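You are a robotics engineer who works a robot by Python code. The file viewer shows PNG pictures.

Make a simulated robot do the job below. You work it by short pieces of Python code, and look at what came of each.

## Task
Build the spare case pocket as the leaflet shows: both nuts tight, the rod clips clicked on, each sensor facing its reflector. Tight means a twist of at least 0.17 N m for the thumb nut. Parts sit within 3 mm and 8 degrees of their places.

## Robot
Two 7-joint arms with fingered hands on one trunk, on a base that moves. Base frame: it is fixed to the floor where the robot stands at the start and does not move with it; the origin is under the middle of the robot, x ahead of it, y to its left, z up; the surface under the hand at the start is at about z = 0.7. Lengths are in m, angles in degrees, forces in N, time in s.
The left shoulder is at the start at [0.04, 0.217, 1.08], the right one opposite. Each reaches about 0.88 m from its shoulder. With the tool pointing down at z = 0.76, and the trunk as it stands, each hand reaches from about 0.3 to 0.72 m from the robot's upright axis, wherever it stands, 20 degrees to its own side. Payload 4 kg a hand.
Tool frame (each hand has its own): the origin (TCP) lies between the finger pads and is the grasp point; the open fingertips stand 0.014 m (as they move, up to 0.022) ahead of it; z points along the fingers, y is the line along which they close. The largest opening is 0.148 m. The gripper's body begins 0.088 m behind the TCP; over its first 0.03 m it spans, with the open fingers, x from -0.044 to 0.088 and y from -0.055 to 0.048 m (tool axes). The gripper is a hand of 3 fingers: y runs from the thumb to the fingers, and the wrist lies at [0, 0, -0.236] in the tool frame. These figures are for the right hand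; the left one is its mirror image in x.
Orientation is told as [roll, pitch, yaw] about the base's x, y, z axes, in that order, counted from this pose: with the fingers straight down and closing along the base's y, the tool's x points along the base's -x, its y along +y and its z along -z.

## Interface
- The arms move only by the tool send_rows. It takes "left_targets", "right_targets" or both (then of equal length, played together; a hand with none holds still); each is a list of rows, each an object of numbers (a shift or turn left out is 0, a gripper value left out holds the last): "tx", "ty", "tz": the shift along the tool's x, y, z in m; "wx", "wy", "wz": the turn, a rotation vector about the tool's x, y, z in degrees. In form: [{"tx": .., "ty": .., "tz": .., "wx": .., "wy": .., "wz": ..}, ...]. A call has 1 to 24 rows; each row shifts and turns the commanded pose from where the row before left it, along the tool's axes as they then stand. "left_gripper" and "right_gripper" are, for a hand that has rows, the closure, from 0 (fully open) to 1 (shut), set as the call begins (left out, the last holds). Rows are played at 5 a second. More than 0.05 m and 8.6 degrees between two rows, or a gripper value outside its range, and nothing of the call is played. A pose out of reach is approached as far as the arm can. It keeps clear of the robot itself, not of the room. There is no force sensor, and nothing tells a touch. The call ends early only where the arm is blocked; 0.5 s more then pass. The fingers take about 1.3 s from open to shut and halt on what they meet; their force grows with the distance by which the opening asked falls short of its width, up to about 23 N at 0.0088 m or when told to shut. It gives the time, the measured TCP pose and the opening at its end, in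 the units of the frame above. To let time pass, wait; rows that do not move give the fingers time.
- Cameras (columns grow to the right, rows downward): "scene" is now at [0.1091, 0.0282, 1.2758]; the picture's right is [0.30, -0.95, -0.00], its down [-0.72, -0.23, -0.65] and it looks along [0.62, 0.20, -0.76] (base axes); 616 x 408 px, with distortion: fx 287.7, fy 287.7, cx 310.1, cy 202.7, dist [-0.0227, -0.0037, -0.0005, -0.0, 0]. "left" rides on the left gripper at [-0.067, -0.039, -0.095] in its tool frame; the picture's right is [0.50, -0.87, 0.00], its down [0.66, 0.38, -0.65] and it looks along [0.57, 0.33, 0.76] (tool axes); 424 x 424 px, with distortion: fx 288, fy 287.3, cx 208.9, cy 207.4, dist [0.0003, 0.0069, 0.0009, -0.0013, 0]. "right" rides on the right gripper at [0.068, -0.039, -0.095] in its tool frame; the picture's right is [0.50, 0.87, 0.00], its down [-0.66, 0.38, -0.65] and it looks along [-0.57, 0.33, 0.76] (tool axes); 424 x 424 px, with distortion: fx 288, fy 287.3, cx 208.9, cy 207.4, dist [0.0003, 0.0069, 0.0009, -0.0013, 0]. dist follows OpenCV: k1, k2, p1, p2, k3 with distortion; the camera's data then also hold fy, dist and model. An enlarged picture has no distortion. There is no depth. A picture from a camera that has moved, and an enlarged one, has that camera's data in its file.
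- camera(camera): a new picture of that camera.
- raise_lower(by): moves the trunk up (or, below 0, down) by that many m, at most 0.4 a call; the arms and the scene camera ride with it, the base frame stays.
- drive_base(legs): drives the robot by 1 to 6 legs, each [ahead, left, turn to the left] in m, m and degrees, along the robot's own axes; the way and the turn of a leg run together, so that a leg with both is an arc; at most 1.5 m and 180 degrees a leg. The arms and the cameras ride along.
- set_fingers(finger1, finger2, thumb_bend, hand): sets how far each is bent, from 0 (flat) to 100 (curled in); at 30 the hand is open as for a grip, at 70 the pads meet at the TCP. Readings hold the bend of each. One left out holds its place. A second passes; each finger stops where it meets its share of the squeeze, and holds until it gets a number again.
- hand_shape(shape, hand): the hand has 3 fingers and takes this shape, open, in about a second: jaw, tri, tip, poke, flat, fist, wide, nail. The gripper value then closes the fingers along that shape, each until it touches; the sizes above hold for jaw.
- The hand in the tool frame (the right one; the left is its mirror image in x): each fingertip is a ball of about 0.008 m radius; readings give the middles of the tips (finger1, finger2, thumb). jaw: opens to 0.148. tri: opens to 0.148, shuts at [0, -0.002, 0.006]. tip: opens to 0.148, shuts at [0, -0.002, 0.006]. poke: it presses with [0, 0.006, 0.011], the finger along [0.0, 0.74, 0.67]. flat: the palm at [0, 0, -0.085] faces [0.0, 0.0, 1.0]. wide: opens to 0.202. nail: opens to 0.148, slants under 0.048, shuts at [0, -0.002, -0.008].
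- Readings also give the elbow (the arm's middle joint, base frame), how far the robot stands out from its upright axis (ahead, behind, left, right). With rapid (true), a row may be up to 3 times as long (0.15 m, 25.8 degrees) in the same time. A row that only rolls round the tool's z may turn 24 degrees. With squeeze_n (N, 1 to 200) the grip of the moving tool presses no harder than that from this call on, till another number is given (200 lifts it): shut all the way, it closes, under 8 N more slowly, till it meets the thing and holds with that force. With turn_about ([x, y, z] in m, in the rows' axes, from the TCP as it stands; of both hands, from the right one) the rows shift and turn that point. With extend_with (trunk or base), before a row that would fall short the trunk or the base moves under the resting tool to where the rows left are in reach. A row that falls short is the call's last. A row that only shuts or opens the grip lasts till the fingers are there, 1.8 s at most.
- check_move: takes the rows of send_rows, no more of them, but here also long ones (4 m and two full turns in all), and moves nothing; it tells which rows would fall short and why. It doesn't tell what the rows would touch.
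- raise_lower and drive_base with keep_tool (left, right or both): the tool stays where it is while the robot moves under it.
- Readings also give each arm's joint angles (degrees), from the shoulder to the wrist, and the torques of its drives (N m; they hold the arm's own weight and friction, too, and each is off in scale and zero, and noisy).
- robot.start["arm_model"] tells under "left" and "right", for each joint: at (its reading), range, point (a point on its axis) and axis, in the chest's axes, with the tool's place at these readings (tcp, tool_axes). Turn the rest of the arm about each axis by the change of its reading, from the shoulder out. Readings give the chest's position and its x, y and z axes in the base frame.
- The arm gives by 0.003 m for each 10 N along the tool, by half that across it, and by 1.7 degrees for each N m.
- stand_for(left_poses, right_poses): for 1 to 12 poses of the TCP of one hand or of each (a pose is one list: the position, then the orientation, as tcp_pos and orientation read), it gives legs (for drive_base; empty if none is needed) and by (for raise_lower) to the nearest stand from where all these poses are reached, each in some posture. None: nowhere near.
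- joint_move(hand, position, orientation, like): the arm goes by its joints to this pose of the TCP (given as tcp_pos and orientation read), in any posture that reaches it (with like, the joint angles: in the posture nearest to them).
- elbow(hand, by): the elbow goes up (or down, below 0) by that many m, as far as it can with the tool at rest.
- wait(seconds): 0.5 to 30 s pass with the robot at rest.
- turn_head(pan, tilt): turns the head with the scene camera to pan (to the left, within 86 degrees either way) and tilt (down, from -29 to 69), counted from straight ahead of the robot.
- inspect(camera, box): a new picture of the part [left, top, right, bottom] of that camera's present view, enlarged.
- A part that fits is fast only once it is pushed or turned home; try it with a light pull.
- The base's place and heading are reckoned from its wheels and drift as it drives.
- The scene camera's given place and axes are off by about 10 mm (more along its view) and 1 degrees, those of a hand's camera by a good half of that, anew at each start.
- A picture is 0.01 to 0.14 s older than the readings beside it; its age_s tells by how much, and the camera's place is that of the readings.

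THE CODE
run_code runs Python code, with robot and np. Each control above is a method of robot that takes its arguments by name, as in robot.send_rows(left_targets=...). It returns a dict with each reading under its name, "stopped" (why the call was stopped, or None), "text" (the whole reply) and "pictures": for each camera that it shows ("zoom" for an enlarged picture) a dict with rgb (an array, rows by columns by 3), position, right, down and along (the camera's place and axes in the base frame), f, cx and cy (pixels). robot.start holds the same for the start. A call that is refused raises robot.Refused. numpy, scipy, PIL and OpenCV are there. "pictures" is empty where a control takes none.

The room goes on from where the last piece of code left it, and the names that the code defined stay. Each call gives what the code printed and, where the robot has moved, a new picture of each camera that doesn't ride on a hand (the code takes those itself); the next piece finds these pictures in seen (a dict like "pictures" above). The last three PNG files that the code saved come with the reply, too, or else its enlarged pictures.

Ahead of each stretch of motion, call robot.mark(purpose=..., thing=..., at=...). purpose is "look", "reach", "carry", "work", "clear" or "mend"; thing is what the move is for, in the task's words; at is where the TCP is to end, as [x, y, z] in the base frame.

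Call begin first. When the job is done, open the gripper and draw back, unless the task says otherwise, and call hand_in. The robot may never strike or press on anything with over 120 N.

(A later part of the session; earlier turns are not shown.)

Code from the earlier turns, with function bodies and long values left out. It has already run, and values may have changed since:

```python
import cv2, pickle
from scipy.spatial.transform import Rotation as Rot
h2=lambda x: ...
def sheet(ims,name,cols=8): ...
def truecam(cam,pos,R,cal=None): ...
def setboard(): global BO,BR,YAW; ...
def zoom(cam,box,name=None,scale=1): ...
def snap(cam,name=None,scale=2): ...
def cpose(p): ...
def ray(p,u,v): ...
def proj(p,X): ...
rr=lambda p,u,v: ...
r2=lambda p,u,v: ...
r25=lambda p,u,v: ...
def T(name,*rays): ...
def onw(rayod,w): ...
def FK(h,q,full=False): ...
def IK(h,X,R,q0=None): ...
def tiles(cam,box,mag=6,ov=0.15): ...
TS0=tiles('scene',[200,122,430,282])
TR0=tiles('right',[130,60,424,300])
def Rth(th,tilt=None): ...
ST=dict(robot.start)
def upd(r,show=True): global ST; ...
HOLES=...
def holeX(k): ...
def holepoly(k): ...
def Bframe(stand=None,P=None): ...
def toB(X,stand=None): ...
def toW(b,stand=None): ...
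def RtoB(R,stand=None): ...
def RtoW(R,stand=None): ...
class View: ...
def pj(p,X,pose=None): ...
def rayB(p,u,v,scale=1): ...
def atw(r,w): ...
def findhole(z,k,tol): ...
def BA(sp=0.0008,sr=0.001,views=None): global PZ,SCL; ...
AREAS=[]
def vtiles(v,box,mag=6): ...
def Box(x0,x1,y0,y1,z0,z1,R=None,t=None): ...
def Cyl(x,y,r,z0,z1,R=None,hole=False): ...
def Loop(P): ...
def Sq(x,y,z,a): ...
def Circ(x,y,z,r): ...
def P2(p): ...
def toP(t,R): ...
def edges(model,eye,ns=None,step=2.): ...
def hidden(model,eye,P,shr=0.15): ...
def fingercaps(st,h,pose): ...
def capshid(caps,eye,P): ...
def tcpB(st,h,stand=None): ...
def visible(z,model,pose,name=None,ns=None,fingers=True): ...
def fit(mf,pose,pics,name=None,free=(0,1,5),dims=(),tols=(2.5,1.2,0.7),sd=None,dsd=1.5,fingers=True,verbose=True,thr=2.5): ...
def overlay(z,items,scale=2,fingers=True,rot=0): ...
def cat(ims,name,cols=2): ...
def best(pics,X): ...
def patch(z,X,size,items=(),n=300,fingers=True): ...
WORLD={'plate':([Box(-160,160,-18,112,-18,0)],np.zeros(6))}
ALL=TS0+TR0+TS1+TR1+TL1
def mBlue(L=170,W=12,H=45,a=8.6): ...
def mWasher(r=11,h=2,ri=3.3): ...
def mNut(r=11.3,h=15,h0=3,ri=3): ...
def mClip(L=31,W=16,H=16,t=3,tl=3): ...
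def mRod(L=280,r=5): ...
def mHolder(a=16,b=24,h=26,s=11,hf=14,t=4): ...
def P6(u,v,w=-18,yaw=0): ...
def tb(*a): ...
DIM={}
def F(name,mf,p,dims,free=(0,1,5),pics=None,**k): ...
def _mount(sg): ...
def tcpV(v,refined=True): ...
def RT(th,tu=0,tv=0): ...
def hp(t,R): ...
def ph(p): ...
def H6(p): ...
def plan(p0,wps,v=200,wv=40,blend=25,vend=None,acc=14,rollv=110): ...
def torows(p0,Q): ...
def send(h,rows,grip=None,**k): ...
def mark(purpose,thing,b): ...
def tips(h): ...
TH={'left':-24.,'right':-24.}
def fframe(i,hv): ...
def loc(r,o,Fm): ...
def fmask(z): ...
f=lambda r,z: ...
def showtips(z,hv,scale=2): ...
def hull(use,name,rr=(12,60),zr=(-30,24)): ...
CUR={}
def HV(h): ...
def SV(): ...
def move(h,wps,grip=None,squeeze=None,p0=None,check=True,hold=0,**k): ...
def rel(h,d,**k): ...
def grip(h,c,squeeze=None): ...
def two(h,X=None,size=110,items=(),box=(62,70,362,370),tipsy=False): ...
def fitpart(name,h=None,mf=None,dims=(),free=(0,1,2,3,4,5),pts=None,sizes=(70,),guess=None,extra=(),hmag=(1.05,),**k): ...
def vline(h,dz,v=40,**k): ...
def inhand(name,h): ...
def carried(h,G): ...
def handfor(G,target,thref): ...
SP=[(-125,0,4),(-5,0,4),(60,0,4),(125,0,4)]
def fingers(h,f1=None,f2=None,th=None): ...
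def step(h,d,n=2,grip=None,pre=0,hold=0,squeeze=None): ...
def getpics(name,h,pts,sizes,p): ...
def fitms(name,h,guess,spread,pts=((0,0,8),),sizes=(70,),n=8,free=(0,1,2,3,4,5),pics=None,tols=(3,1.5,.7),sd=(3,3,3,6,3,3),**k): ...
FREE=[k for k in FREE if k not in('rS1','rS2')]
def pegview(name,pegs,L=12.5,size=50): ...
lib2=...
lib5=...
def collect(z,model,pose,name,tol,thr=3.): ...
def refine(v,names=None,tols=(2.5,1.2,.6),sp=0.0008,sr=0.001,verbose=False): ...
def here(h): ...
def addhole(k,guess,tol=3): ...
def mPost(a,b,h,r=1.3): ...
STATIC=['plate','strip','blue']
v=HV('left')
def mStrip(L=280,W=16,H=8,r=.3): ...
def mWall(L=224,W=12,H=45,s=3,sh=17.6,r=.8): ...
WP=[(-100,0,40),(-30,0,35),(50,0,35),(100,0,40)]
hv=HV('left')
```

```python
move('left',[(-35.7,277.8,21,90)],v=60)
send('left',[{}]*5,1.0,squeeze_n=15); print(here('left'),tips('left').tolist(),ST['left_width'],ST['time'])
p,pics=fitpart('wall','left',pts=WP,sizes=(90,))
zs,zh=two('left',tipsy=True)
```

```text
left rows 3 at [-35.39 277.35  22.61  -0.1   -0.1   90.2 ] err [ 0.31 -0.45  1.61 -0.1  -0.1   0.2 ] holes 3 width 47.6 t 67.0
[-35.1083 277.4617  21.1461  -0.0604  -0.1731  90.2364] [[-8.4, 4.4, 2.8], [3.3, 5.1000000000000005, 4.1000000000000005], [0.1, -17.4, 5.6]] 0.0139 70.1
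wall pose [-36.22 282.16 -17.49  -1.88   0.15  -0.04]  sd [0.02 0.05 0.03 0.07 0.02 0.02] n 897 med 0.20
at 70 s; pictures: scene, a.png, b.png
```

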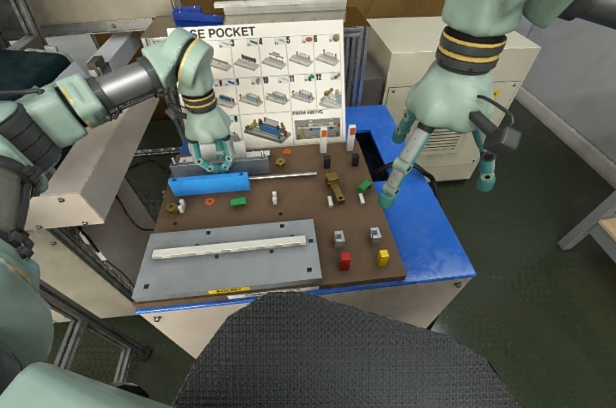

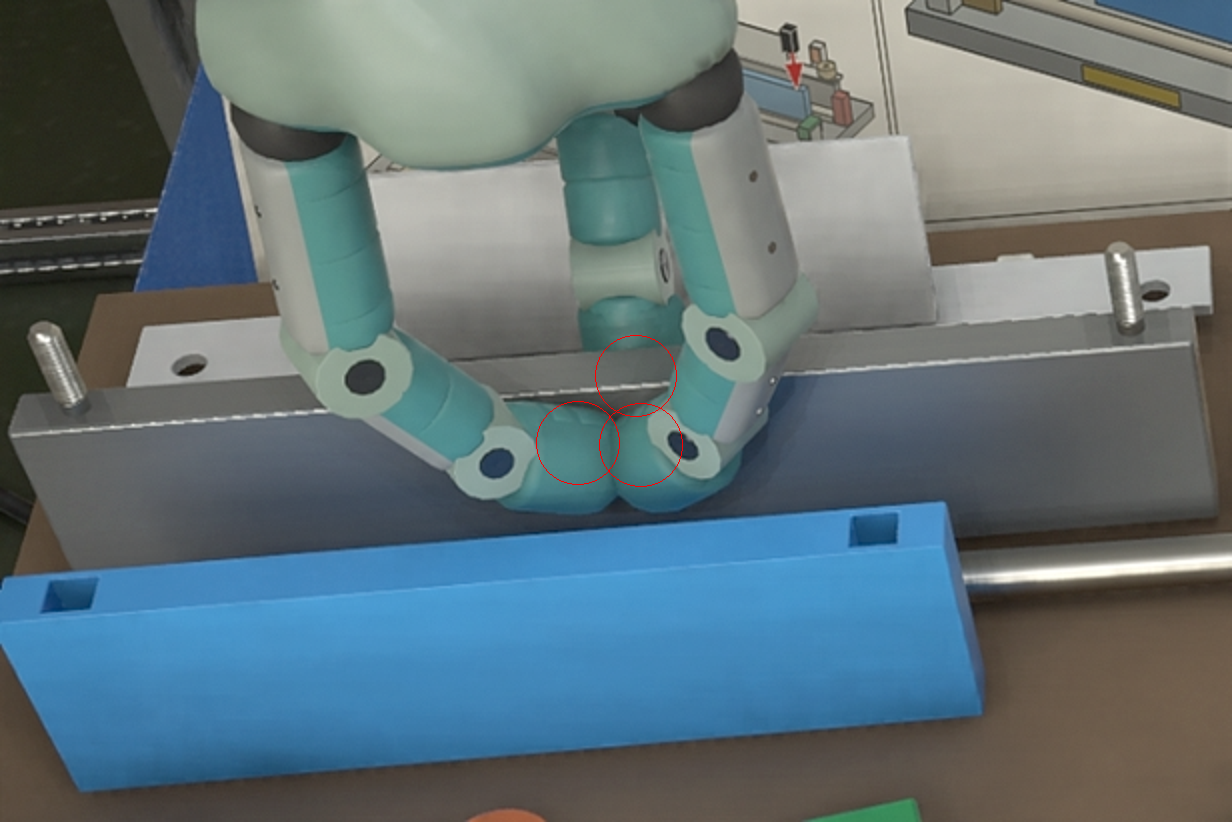

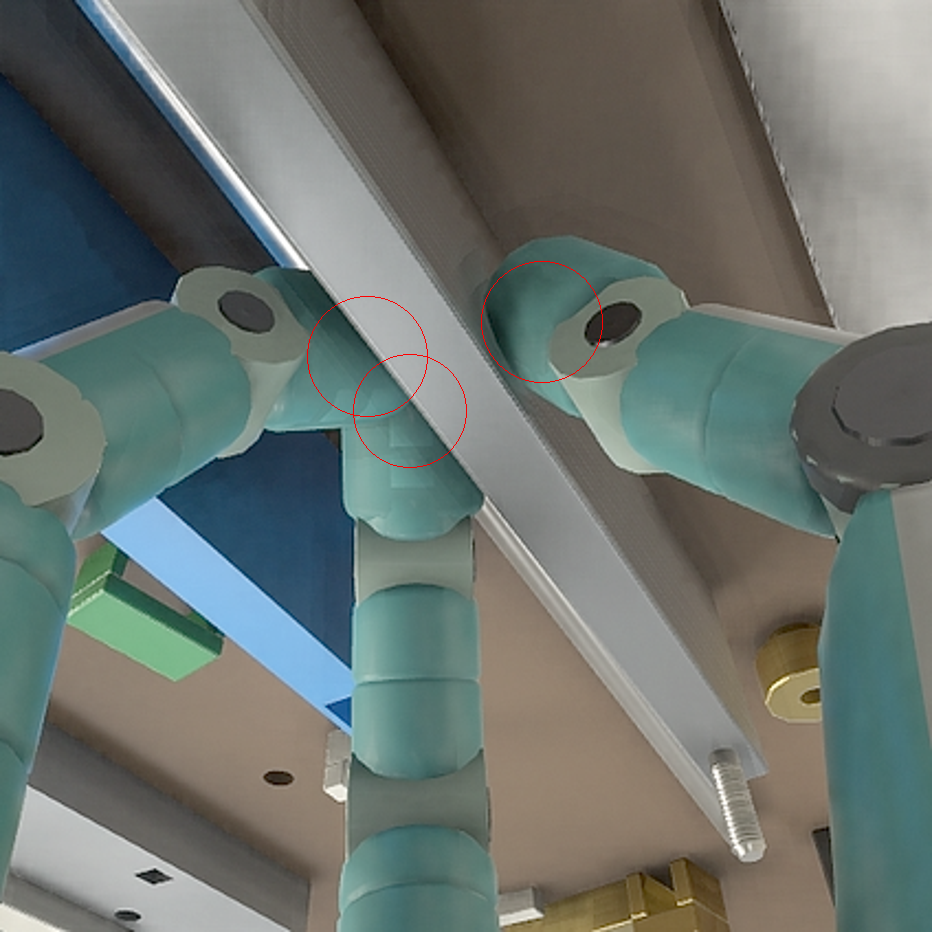

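```python
G=inhand('wall','left'); mark('carry','the rear wall (step 3)',(25,70,39))
p0=here('left'); move('left',[p0+[0,0.5,18,0,0,0],p0+[0,0.5,70,0,0,0]],v=60,acc=5,blend=5); print(tips('left').tolist())
g=carried('left',G); print('expected',g)
p,pics=fitms('wall','left',g,np.array([0.5,1.5,1.5,4,2,1.5]),WP,(90,),n=6)
cat([overlay(z,[('wall',*WORLD['wall'])],1) for z in pics],'a.png',3)
```

```text
left rows 9 at [-35.48 278.88  92.15  -0.14  -0.13  90.23] err [-0.37  0.92  1.01 -0.08  0.05 -0.01] holes 4 width 13.8 t 72.6
[[-7.1000000000000005, 5.2, 2.5], [4.6, 4.4, 5.5], [0.6, -16.8, 5.4]]
expected [-36.628  283.5173  53.5068  -1.9566   0.1966  -0.0445]
scores [2500, 1999, 1914, 1870, 1620, 1349]
wall pose [-36.05 283.29  52.78  -2.86  -0.22  -0.12]  sd [0.02 0.04 0.02 0.06 0.02 0.02] n 1036 med 0.11
at 73 s; pictures: scene, a.png
```

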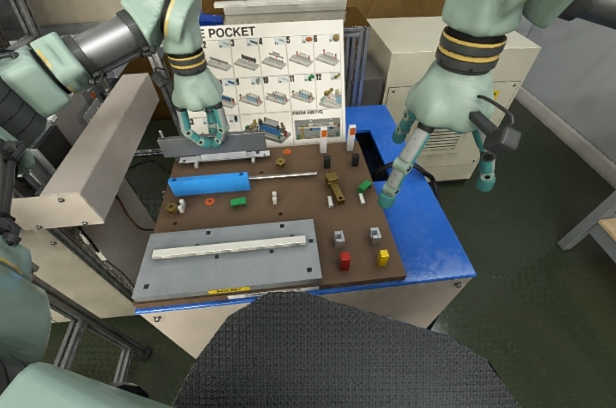

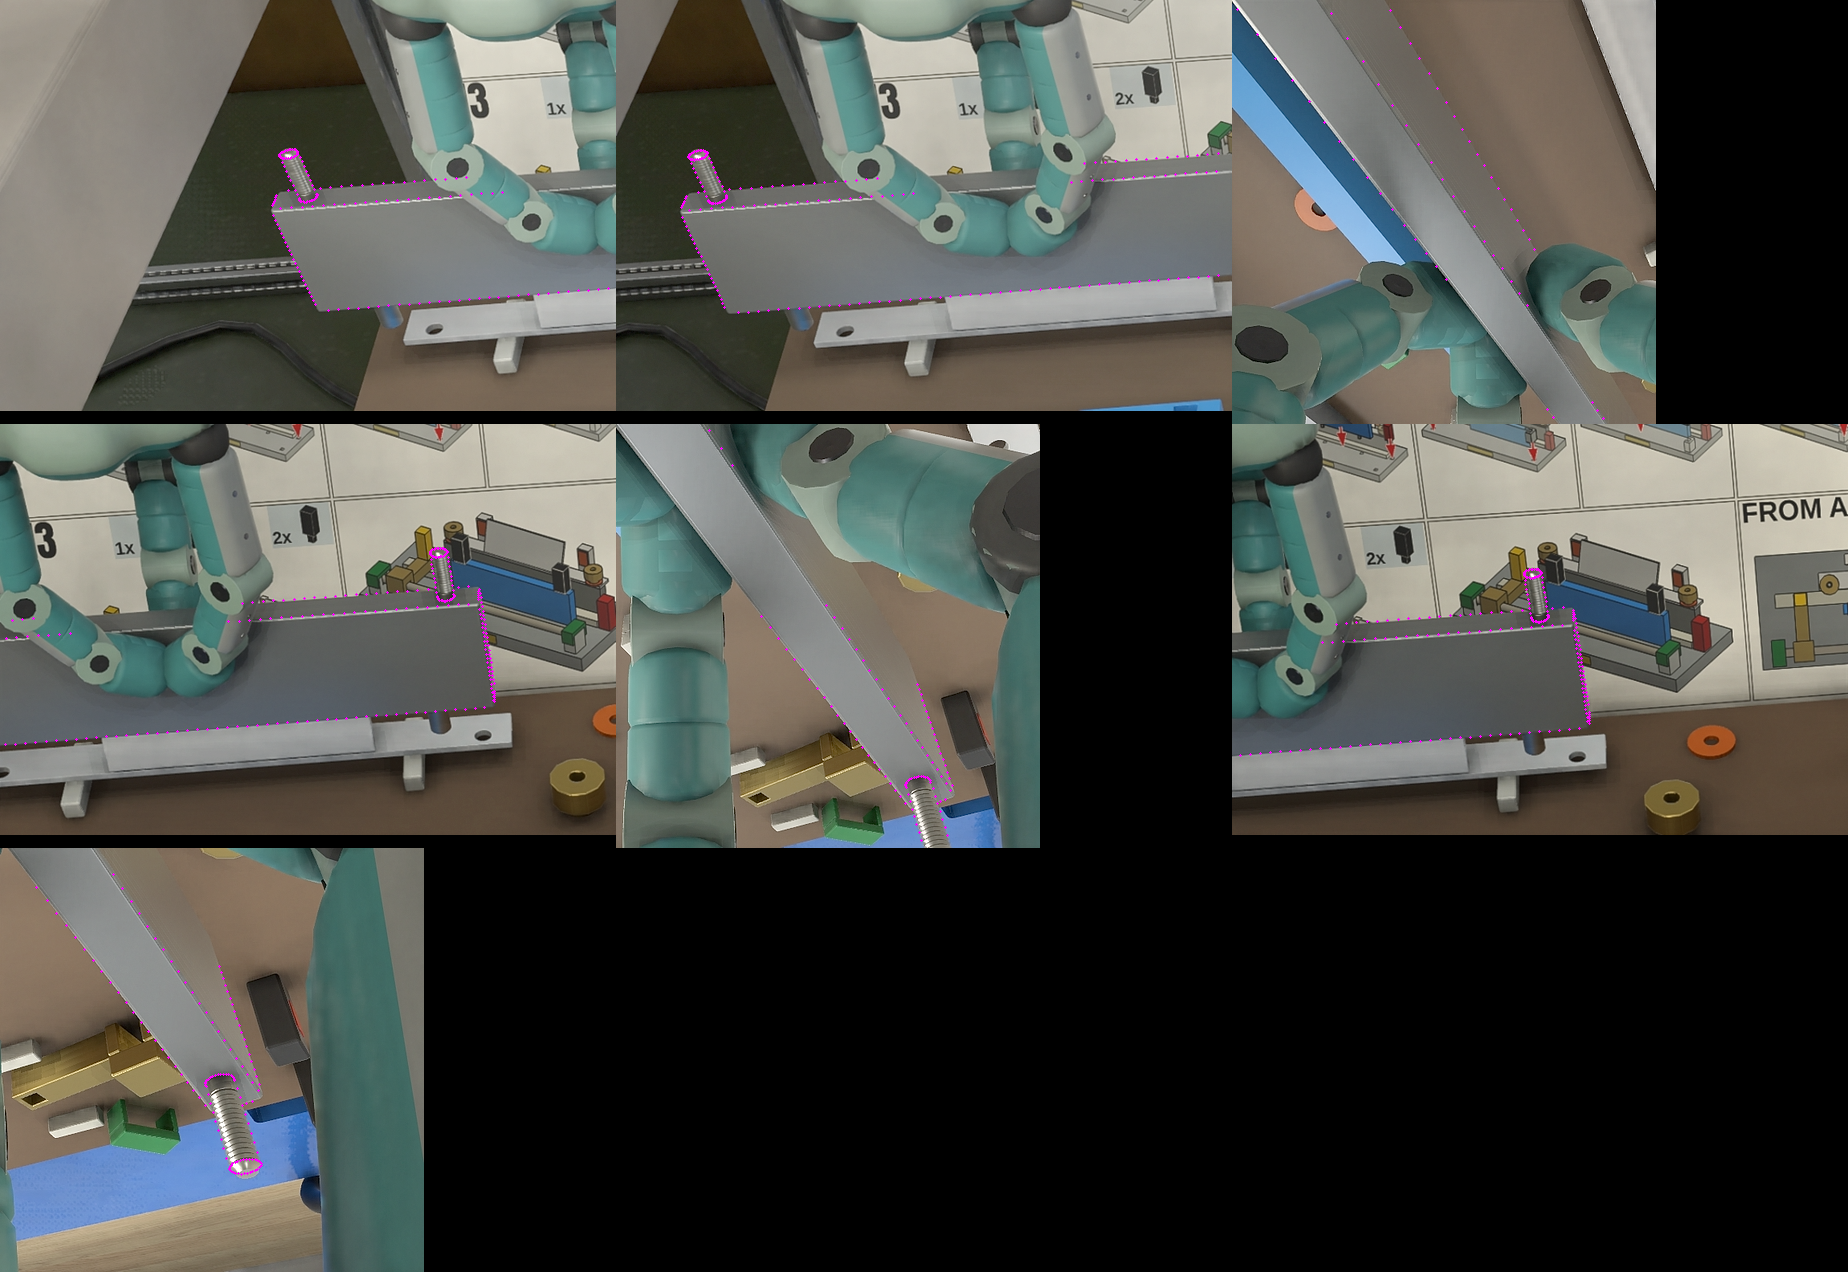

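```python
G=inhand('wall','left'); FREE=[k for k in FREE if k not in('rW1','rW2')]
hf=lambda u,v,w,yaw=0,h='left': handfor(G,[u,v,w,0,0,yaw],TH[h])
move('left',[hf(-12,200,53),hf(25,74.5,42),hf(25,74.5,15.5)],v=150,acc=10,blend=(30,12))
g=carried('left',G); print('expected',g)
WP=[(-95,0,25),(-30,0,35),(50,0,35),(95,0,25)]
p,pics=fitms('wall','left',g,np.array([0.5,.7,.7,1.5,1,.7]),WP,(90,),n=4)
pegview('wall',[(-90,0,0),(90,0,0)],L=12.7)
```

```text
left rows 12 at [25.34 67.94 53.82  2.54  0.07 90.3 ] err [-0.4  -0.19 -0.78 -0.18 -0.03 -0.05] holes 1 width 13.5 t 75.4
expected [24.6245 74.1854 14.6992 -0.1793 -0.029  -0.0468]
scores [2635, 2585, 2413, 1899]
wall pose [24.12 74.17 14.86 -0.4  -0.3  -1.19]  sd [0.02 0.03 0.03 0.05 0.02 0.01] n 908 med 0.08
peg root [-65.86  76.03  14.37] tip [-65.79  75.95   1.67]
peg root [114.1   72.3   15.35] tip [114.17  72.21   2.65]
at 75 s; pictures: scene, a.png
```

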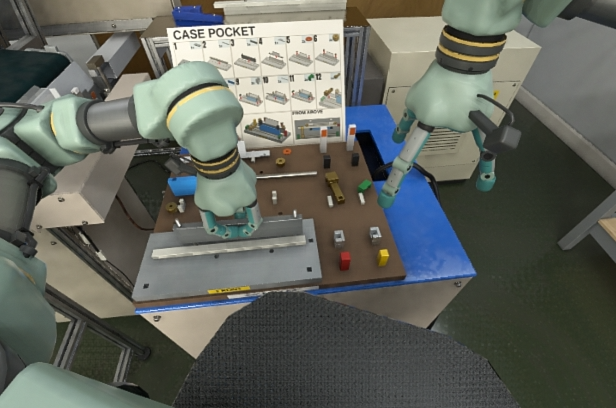

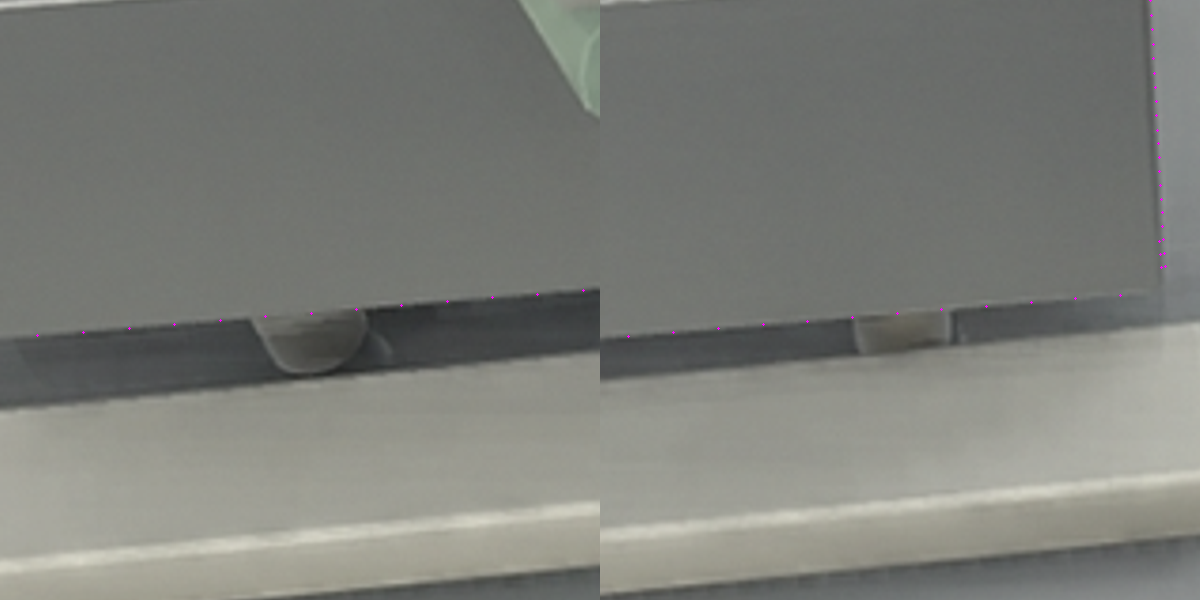

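```python
def align(name,h,target,pts,sizes=(90,),spread=(0.4,.5,.5,1,.5,.5),n=2,v=12,**k):
    global G
    G=inhand(name,h); move(h,[handfor(G,target,TH[h])],v=v,wv=8); g=carried(h,G)
    return fitms(name,h,g,np.array(spread),pts,sizes,n=n,**k)
p,pics=align('wall','left',[25,74.5,14.3,0,0,0],WP)
pegview('wall',[(-90,0,0),(90,0,0)],L=12.7)
```

```text
left rows 2 at [25.54 67.68 53.99  3.    0.53 91.39] err [-1.02 -0.34  0.78  0.07  0.1  -0.09] holes 1 width 13.5 t 76.8
scores [2626, 2601]
wall pose [24.5  74.12 14.69  0.02 -0.05 -0.03]  sd [0.02 0.03 0.03 0.05 0.02 0.01] n 918 med 0.09
peg root [-65.5   74.17  14.61] tip [-65.49  74.18   1.91]
peg root [114.5   74.07  14.77] tip [114.51  74.07   2.07]
at 77 s; pictures: scene, a.png
```

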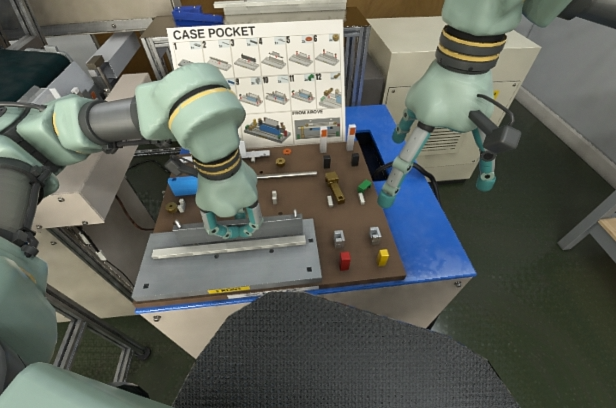

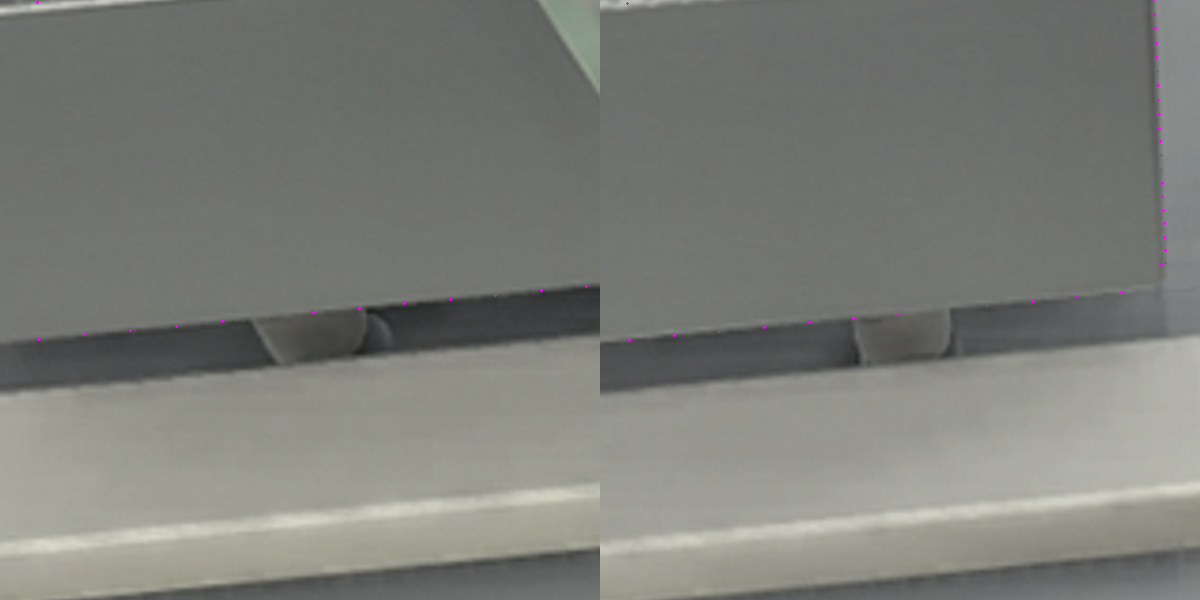

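```python
p0=here('left'); move('left',[p0+[0.5,0.6,-1,0,0,0],p0+[0.5,0.7,-7,0,0,0]],v=10,blend=.5)
g=WORLD['wall'][1]+[.5,.5,-5,0,0,0]
p,pics=fitms('wall','left',g,np.array([0.3,.5,2.5,1.5,1,.3]),WP,(90,),n=4)
pegview('wall',[(-90,0,0),(90,0,0)],L=12.7)
```

```text
left rows 5 at [25.93 69.24 47.23  2.96  0.5  91.32] err [-0.1   0.86  0.24 -0.04 -0.03 -0.07] holes 2 width 13.5 t 78.1
scores [2218, 2200, 2185, 2157]
wall pose [25.09 73.94  7.81 -2.56 -0.34 -0.08]  sd [0.02 0.05 0.03 0.07 0.02 0.02] n 909 med 0.17
peg root [-64.91  74.05   7.26] tip [-64.83  73.48  -5.42]
peg root [115.09  73.83   8.35] tip [115.16  73.27  -4.34]
at 78 s; pictures: scene, a.png
```

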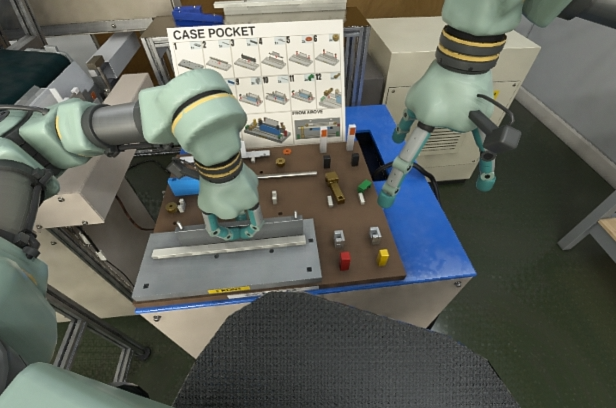

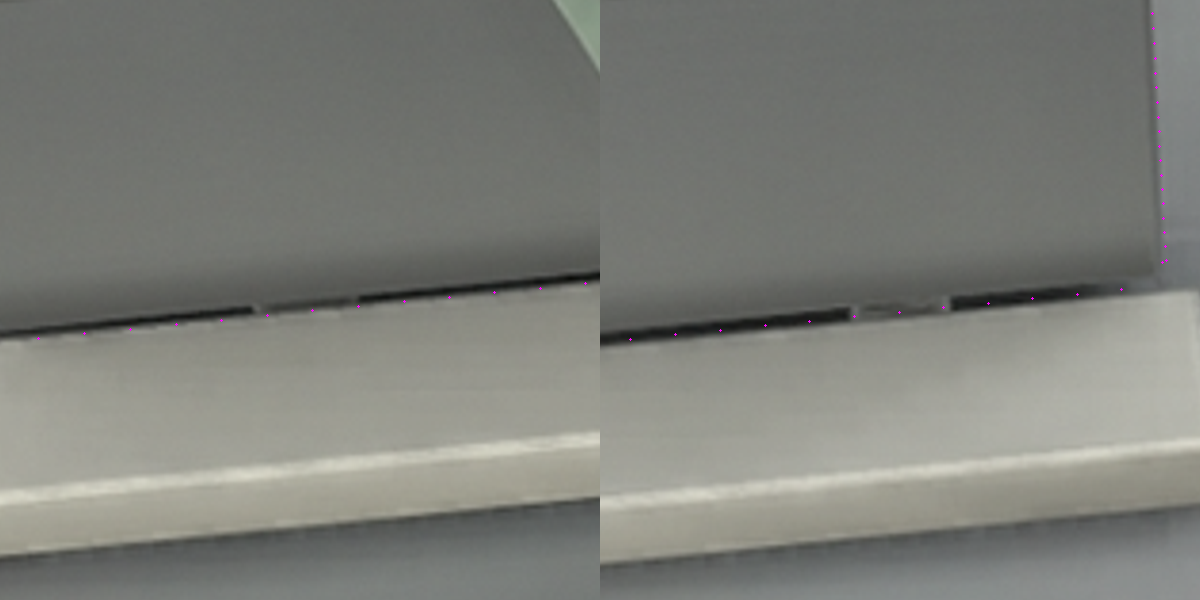

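```python
mark('work','press the rear wall home (step 3)',(25,68,37))
p0=here('left'); move('left',[p0+[0,-0.5,-3,0,0,0],p0+[0,-0.8,-11.5,0,0,0]],v=14,blend=1); print(tips('left').tolist())
p,pics=fitms('wall','left',[25,74.5,0.5,0,0,0],np.array([0.3,.3,1.5,1.5,.5,.1]),WP,(90,),n=3)
pegview('wall',[(-90,0,20),(90,0,20)],L=12.7,size=100)
```

```text
left rows 5 at [26.37 68.25 38.63  3.26  0.4  91.35] err [ 0.44 -0.2   2.9   0.3  -0.1   0.03] holes 2 width 13.6 t 79.4
[[-8.0, 4.5, 3.5], [3.5, 5.4, 4.8999999999999995], [0.6, -16.8, 5.4]]
scores [2250, 2243, 2226]
wall pose [25.31 74.73 -0.   -0.13  0.02 -0.08]  sd [0.02 0.05 0.03 0.06 0.02 0.01] n 782 med 0.11
peg root [-64.68  74.91  20.03] tip [-64.69  74.88   7.33]
peg root [115.32  74.65  19.96] tip [115.31  74.62   7.26]
at 79 s; pictures: scene, a.png
```

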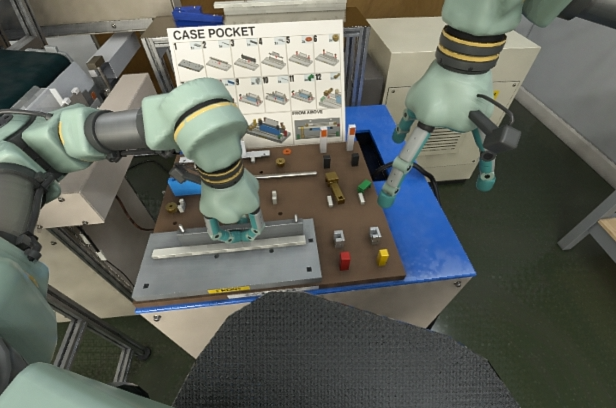

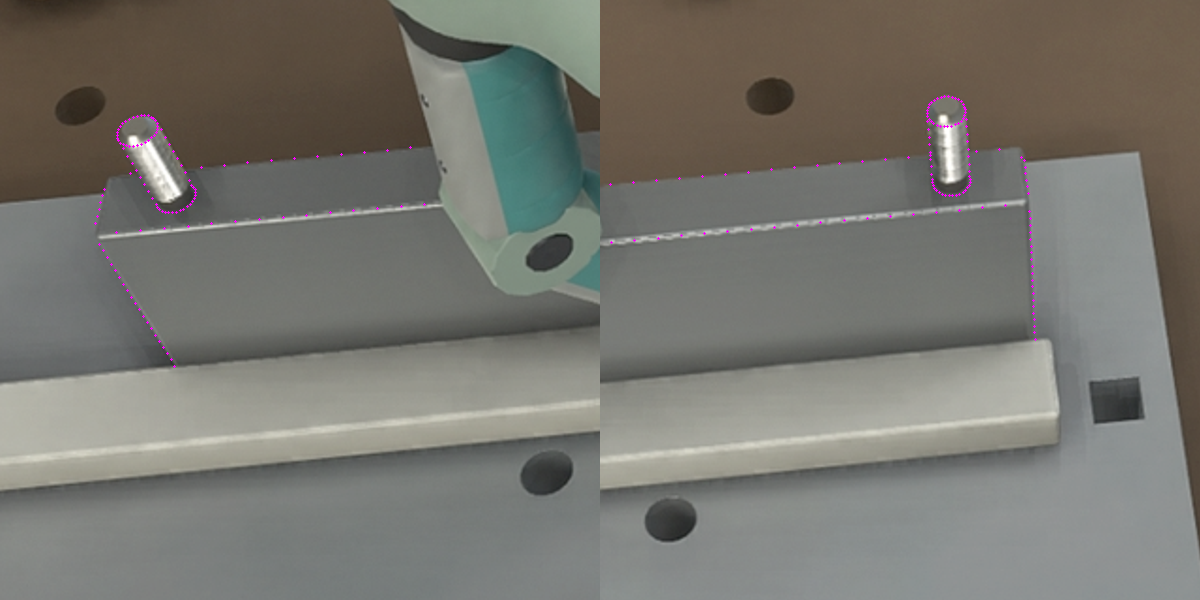

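```python
mark('work','check the rear wall with a light pull',(26,68,42))
step('left',(0,0,6),n=2)
p,pics=fitms('wall','left',[25,74.5,1.5,0,0,0],np.array([0.3,.3,1.5,1.5,.5,.1]),WP,(90,),n=4)
pegview('wall',[(-90,0,20),(90,0,20)],L=12.7,size=100)
```

```text
left step [0. 0. 6. 0. 0. 0.] at [26.04 67.74 40.63  3.04  0.47 91.37] moved [-0.33 -0.51  1.99 -0.22  0.06  0.03] width 13.5 t 80.4
scores [2197, 2186, 2176, 2150]
wall pose [25.04 74.14  1.37 -0.12 -0.25 -0.08]  sd [0.02 0.05 0.03 0.07 0.02 0.01] n 756 med 0.10
peg root [-65.04  74.3   20.97] tip [-64.99  74.28   8.27]
peg root [114.95  74.06  21.76] tip [115.01  74.03   9.06]
at 80 s; pictures: scene, a.png
```

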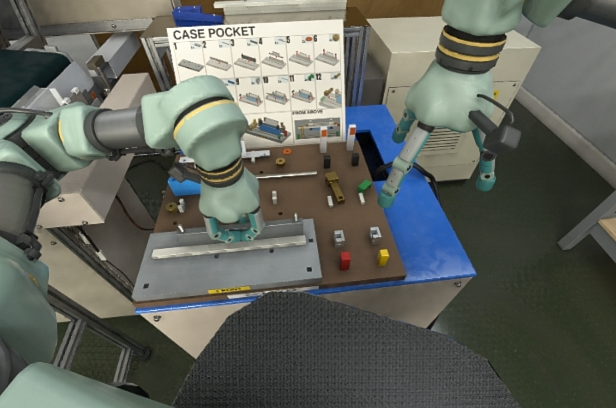

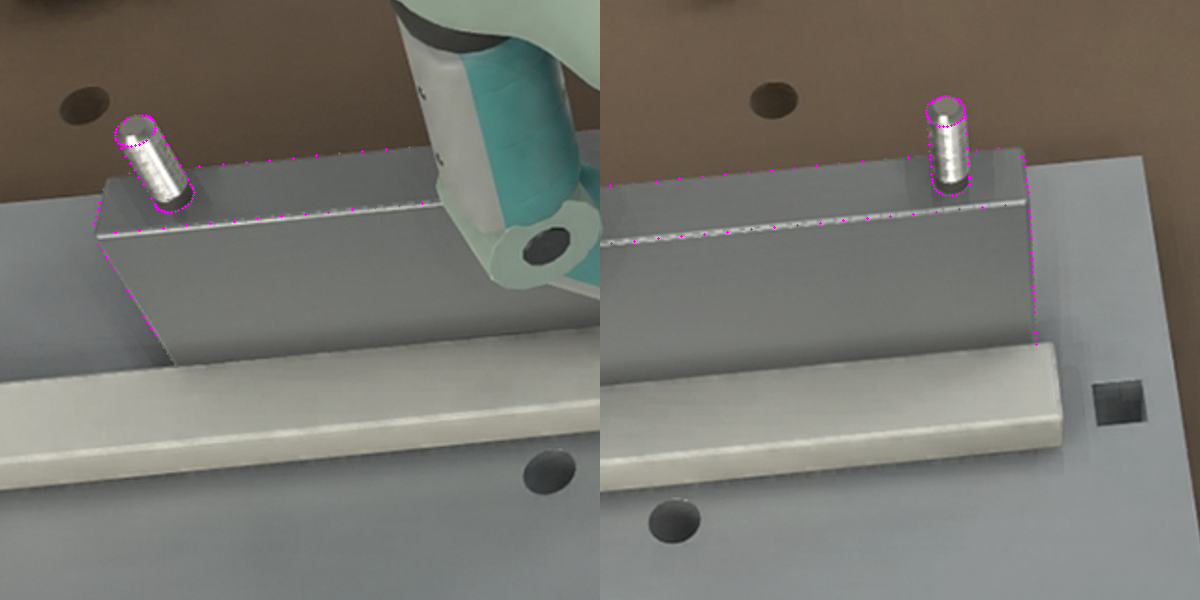

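```python
step('left',(0,0.2,-4.5),n=2)
def mFlap(L=224,vf=-6.,vb=14.,t=2.,W=110,ang=18.,Lp=41.,tp=3.,y0=-5.,rh=3.5):
    Rr=Rot.from_euler('x',-ang,degrees=True).as_matrix()
    return [Box(-L/2,L/2,vf,vb,0,t),Circ(-100,0,t,rh),Circ(100,0,t,rh),Box(-W/2,W/2,0,tp,0,Lp,R=Rr,t=(0,y0,t))]
WORLD['flap']=(mFlap(),P6(-35.8,338,-11))
p,pics=fitms('wall','left',[25,74.5,0,0,0,0],np.array([0.3,.3,.5,1,.2,.1]),WP,(90,),n=2)
mark('clear','the rear wall (step 3)',(25,70,95))
p0=here('left'); send('left',[{}]*2+torows(p0,plan(p0,[p0+[0,0,25,-2,0,0],(15,100,100,90),(-36,325,100,90),(-36,337,68,90)],blend=(10,30,20))),0.72)
print(here('left'),tips('left').tolist()); STATIC=['plate','strip','blue']
p,pics=fitpart('wall',None,pts=WP,sizes=(90,),free=(0,1,2,3,5)); STATIC.append('wall')
FP=[(-95,3,1),(-40,3,20),(40,3,20),(95,3,1)]
pics=getpics('flap','left',FP,(90,),WORLD['flap'][1])
cat([overlay(z,[('flap',*WORLD['flap'])],1) for z in pics],'a.png',3)
```

```text
left step [ 0.   0.2 -4.5  0.   0.   0. ] at [25.82 68.08 38.97  3.09  0.5  91.32] moved [-0.22  0.34 -1.66  0.05  0.03 -0.06] width 13.6 t 80.9
scores [2243, 2174]
wall pose [24.74 74.38 -0.05 -0.24  0.01 -0.21]  sd [0.02 0.05 0.03 0.06 0.02 0.01] n 772 med 0.10
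[-34.9996 337.3089  65.6402  -0.1384   0.1071  90.2343] [[-24.6, 13.299999999999999, 5.8999999999999995], [25.5, 15.4, 5.8], [0.8, -29.3, 6.1000000000000005]]
wall pose [24.7  74.22 -0.05 -0.5   0.01 -0.18]  sd [0.03 0.12 0.09 0.14 0.02] n 644 med 0.14
at 85 s; pictures: scene, a.png
```

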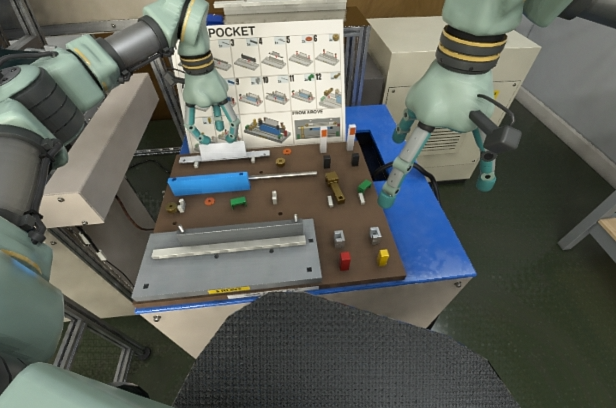

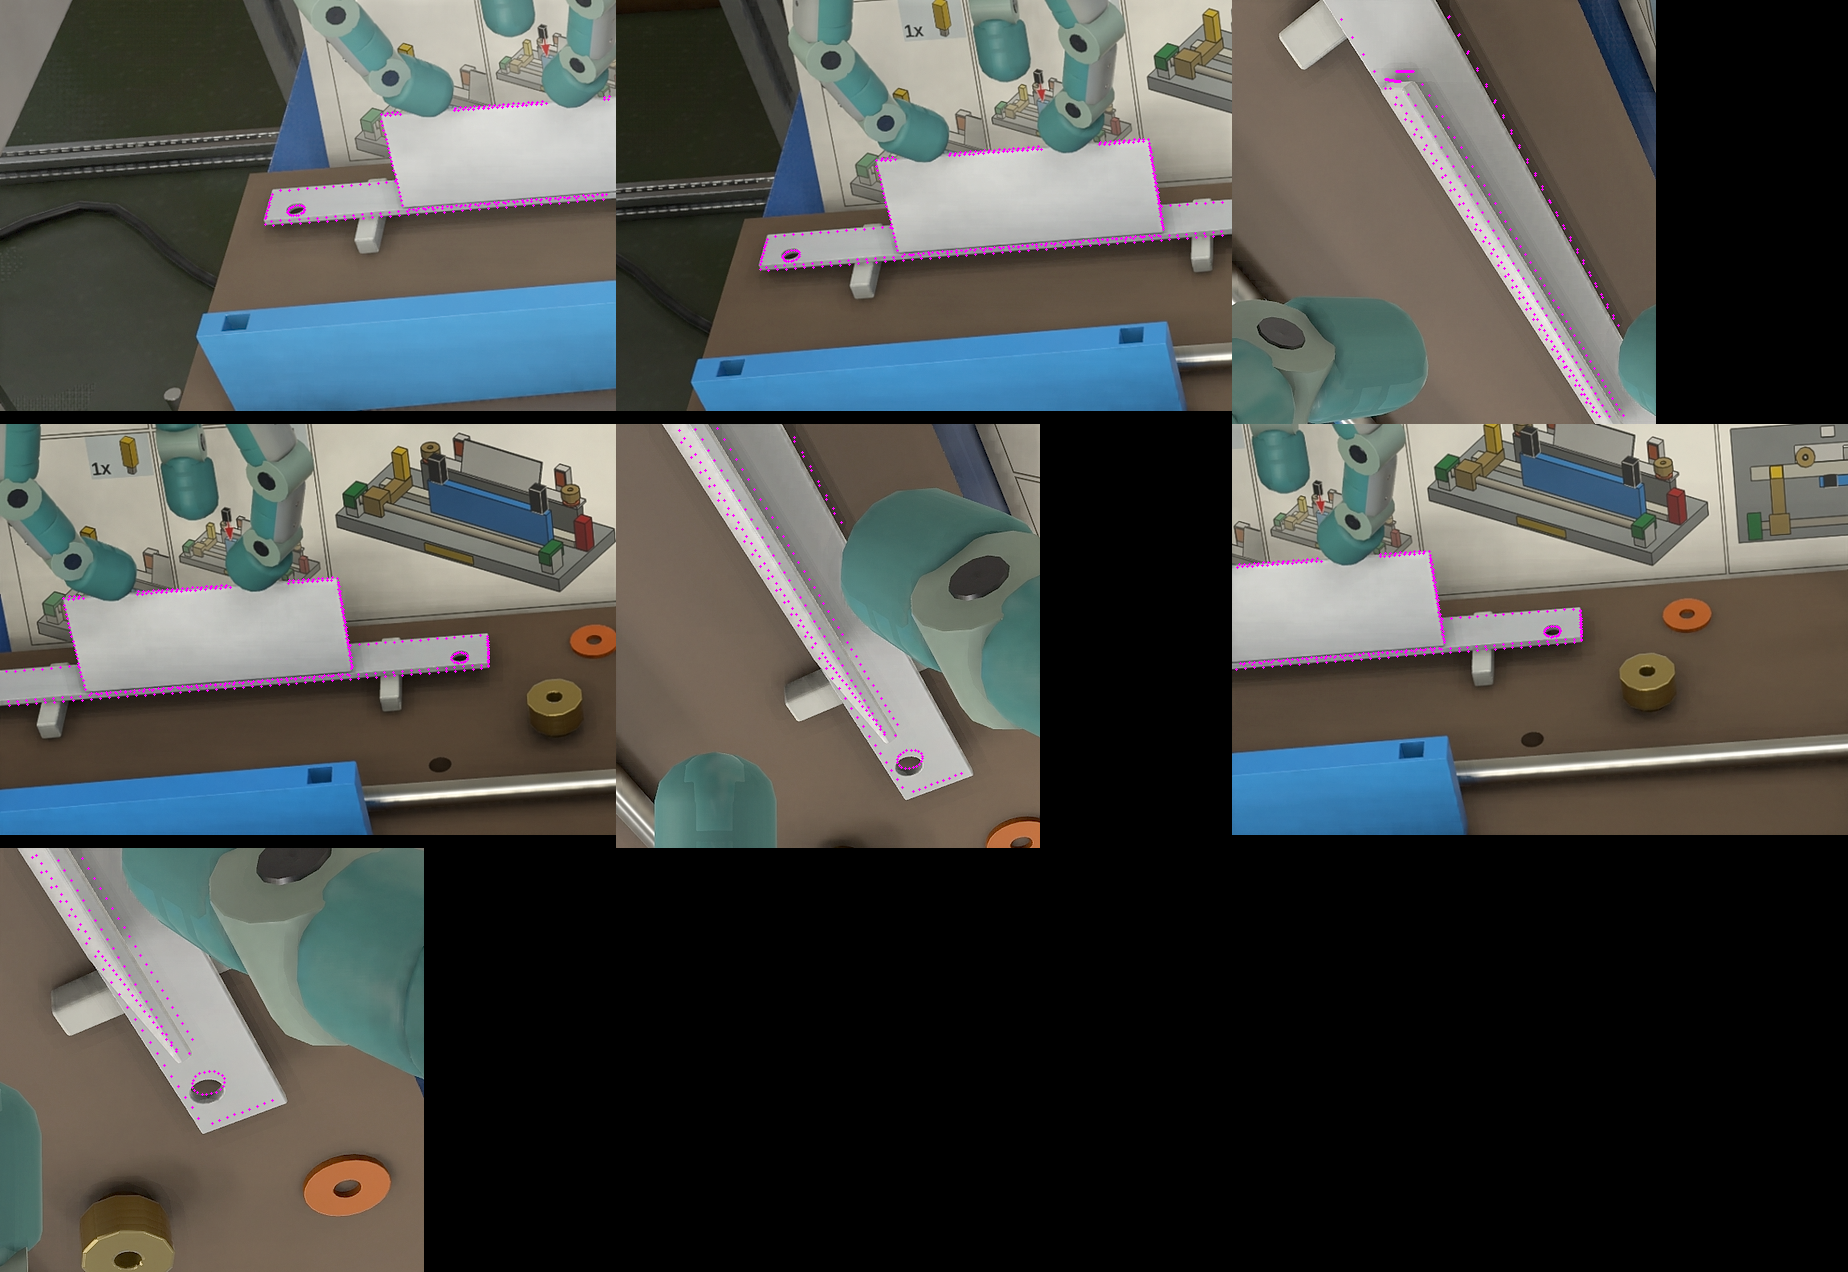

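```python
addhole('rT3',(54.3,282.5,-18))
p,d=fit(mFlap,WORLD['flap'][1],pics+TS0+TR0,'flap',free=(0,1,2,5),dims=[224,-6,14,2,110,18,41,3,-5,3.5],tols=(2,1.2,.7,.5),dsd=1.)
WORLD['flap']=(mFlap(*d),p); DIM['flap']=d
hv=HV('left'); print(hv.obs.keys(),hv.d,getattr(hv,'sd',None))
cat([overlay(z,[('flap',*WORLD['flap'])],1.5) for z in (pics[2],pics[4],pics[0],pics[5])],'a.png',2)
```

```text
rT3 [ 54.29 282.08 -18.  ] ('rT3', np.float64(1.092), np.float64(0.92))
flap pose [-35.66 337.24  -9.61   0.     0.    -0.02] dims [223.84  -6.    14.04   2.49 109.56  20.83  40.43   2.27  -6.06   3.46] sd [0.02 0.04 0.05 0.01 0.06 0.04 0.04 0.05 0.05 0.06 0.03 0.04 0.04 0.02] n 2726 med 0.10
dict_keys(['sBR', 'rT2']) [-0.0001 -0.0002 -0.0006  0.0008 -0.0003 -0.0006] [0.2169 0.3222 0.3508]
at 85 s; pictures: a.png
```

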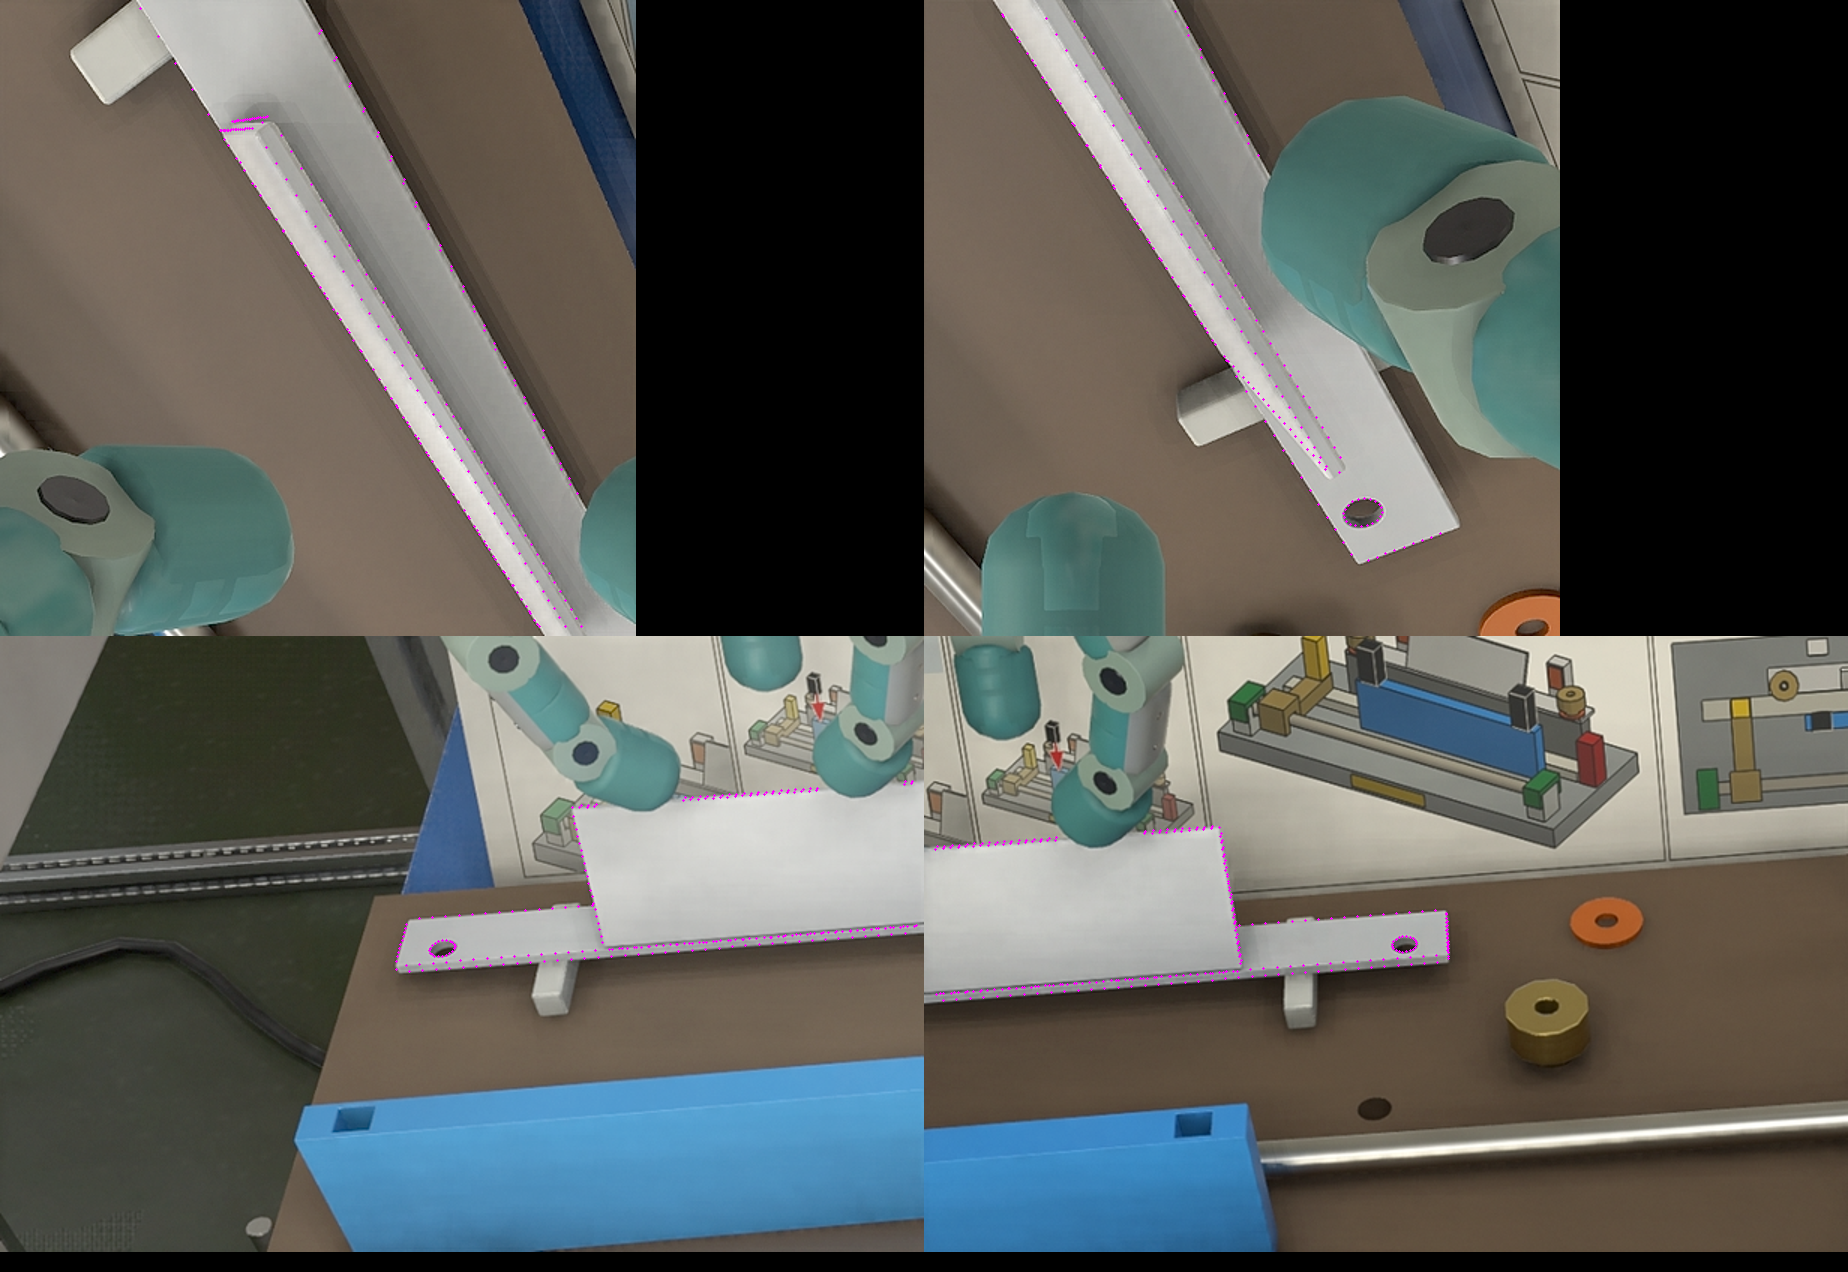

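```python
mark('reach','the flap (step 4)',(-35.7,339.5,22))
move('left',[(-35.7,342,42,-10,0,90),(-35.7,339.3,21.5,-10,0,90)],v=60,blend=8)
send('left',[{}]*5,1.0,squeeze_n=12); print(here('left'),tips('left').tolist(),ST['left_width'],ST['time'])
p,pics=fitms('flap','left',WORLD['flap'][1],np.array([1,2,1,4,.5,1.]),FP,(90,),n=5)
zs,zh=two('left',tipsy=True)
```

```text
left rows 5 at [-36.69 340.04  21.05  -9.83  -0.15  89.8 ] err [-0.99  0.74 -0.45  0.17 -0.15 -0.2 ] holes 1 width 42.7 t 86.4
[-36.4823 339.8958  21.1835  -9.8281  -0.1475  89.7938] [[-6.7, 4.5, 4.8999999999999995], [4.3, 3.8, 5.6], [0.3, -9.5, 5.2]] 0.0013 88.8
scores [2885, 2862, 2795, 1343, 1340]
flap pose [-35.95 340.1   -9.08   4.95  -0.04   0.11]  sd [0.02 0.04 0.03 0.07 0.02 0.02] n 1284 med 0.12
at 89 s; pictures: scene, a.png, b.png
```

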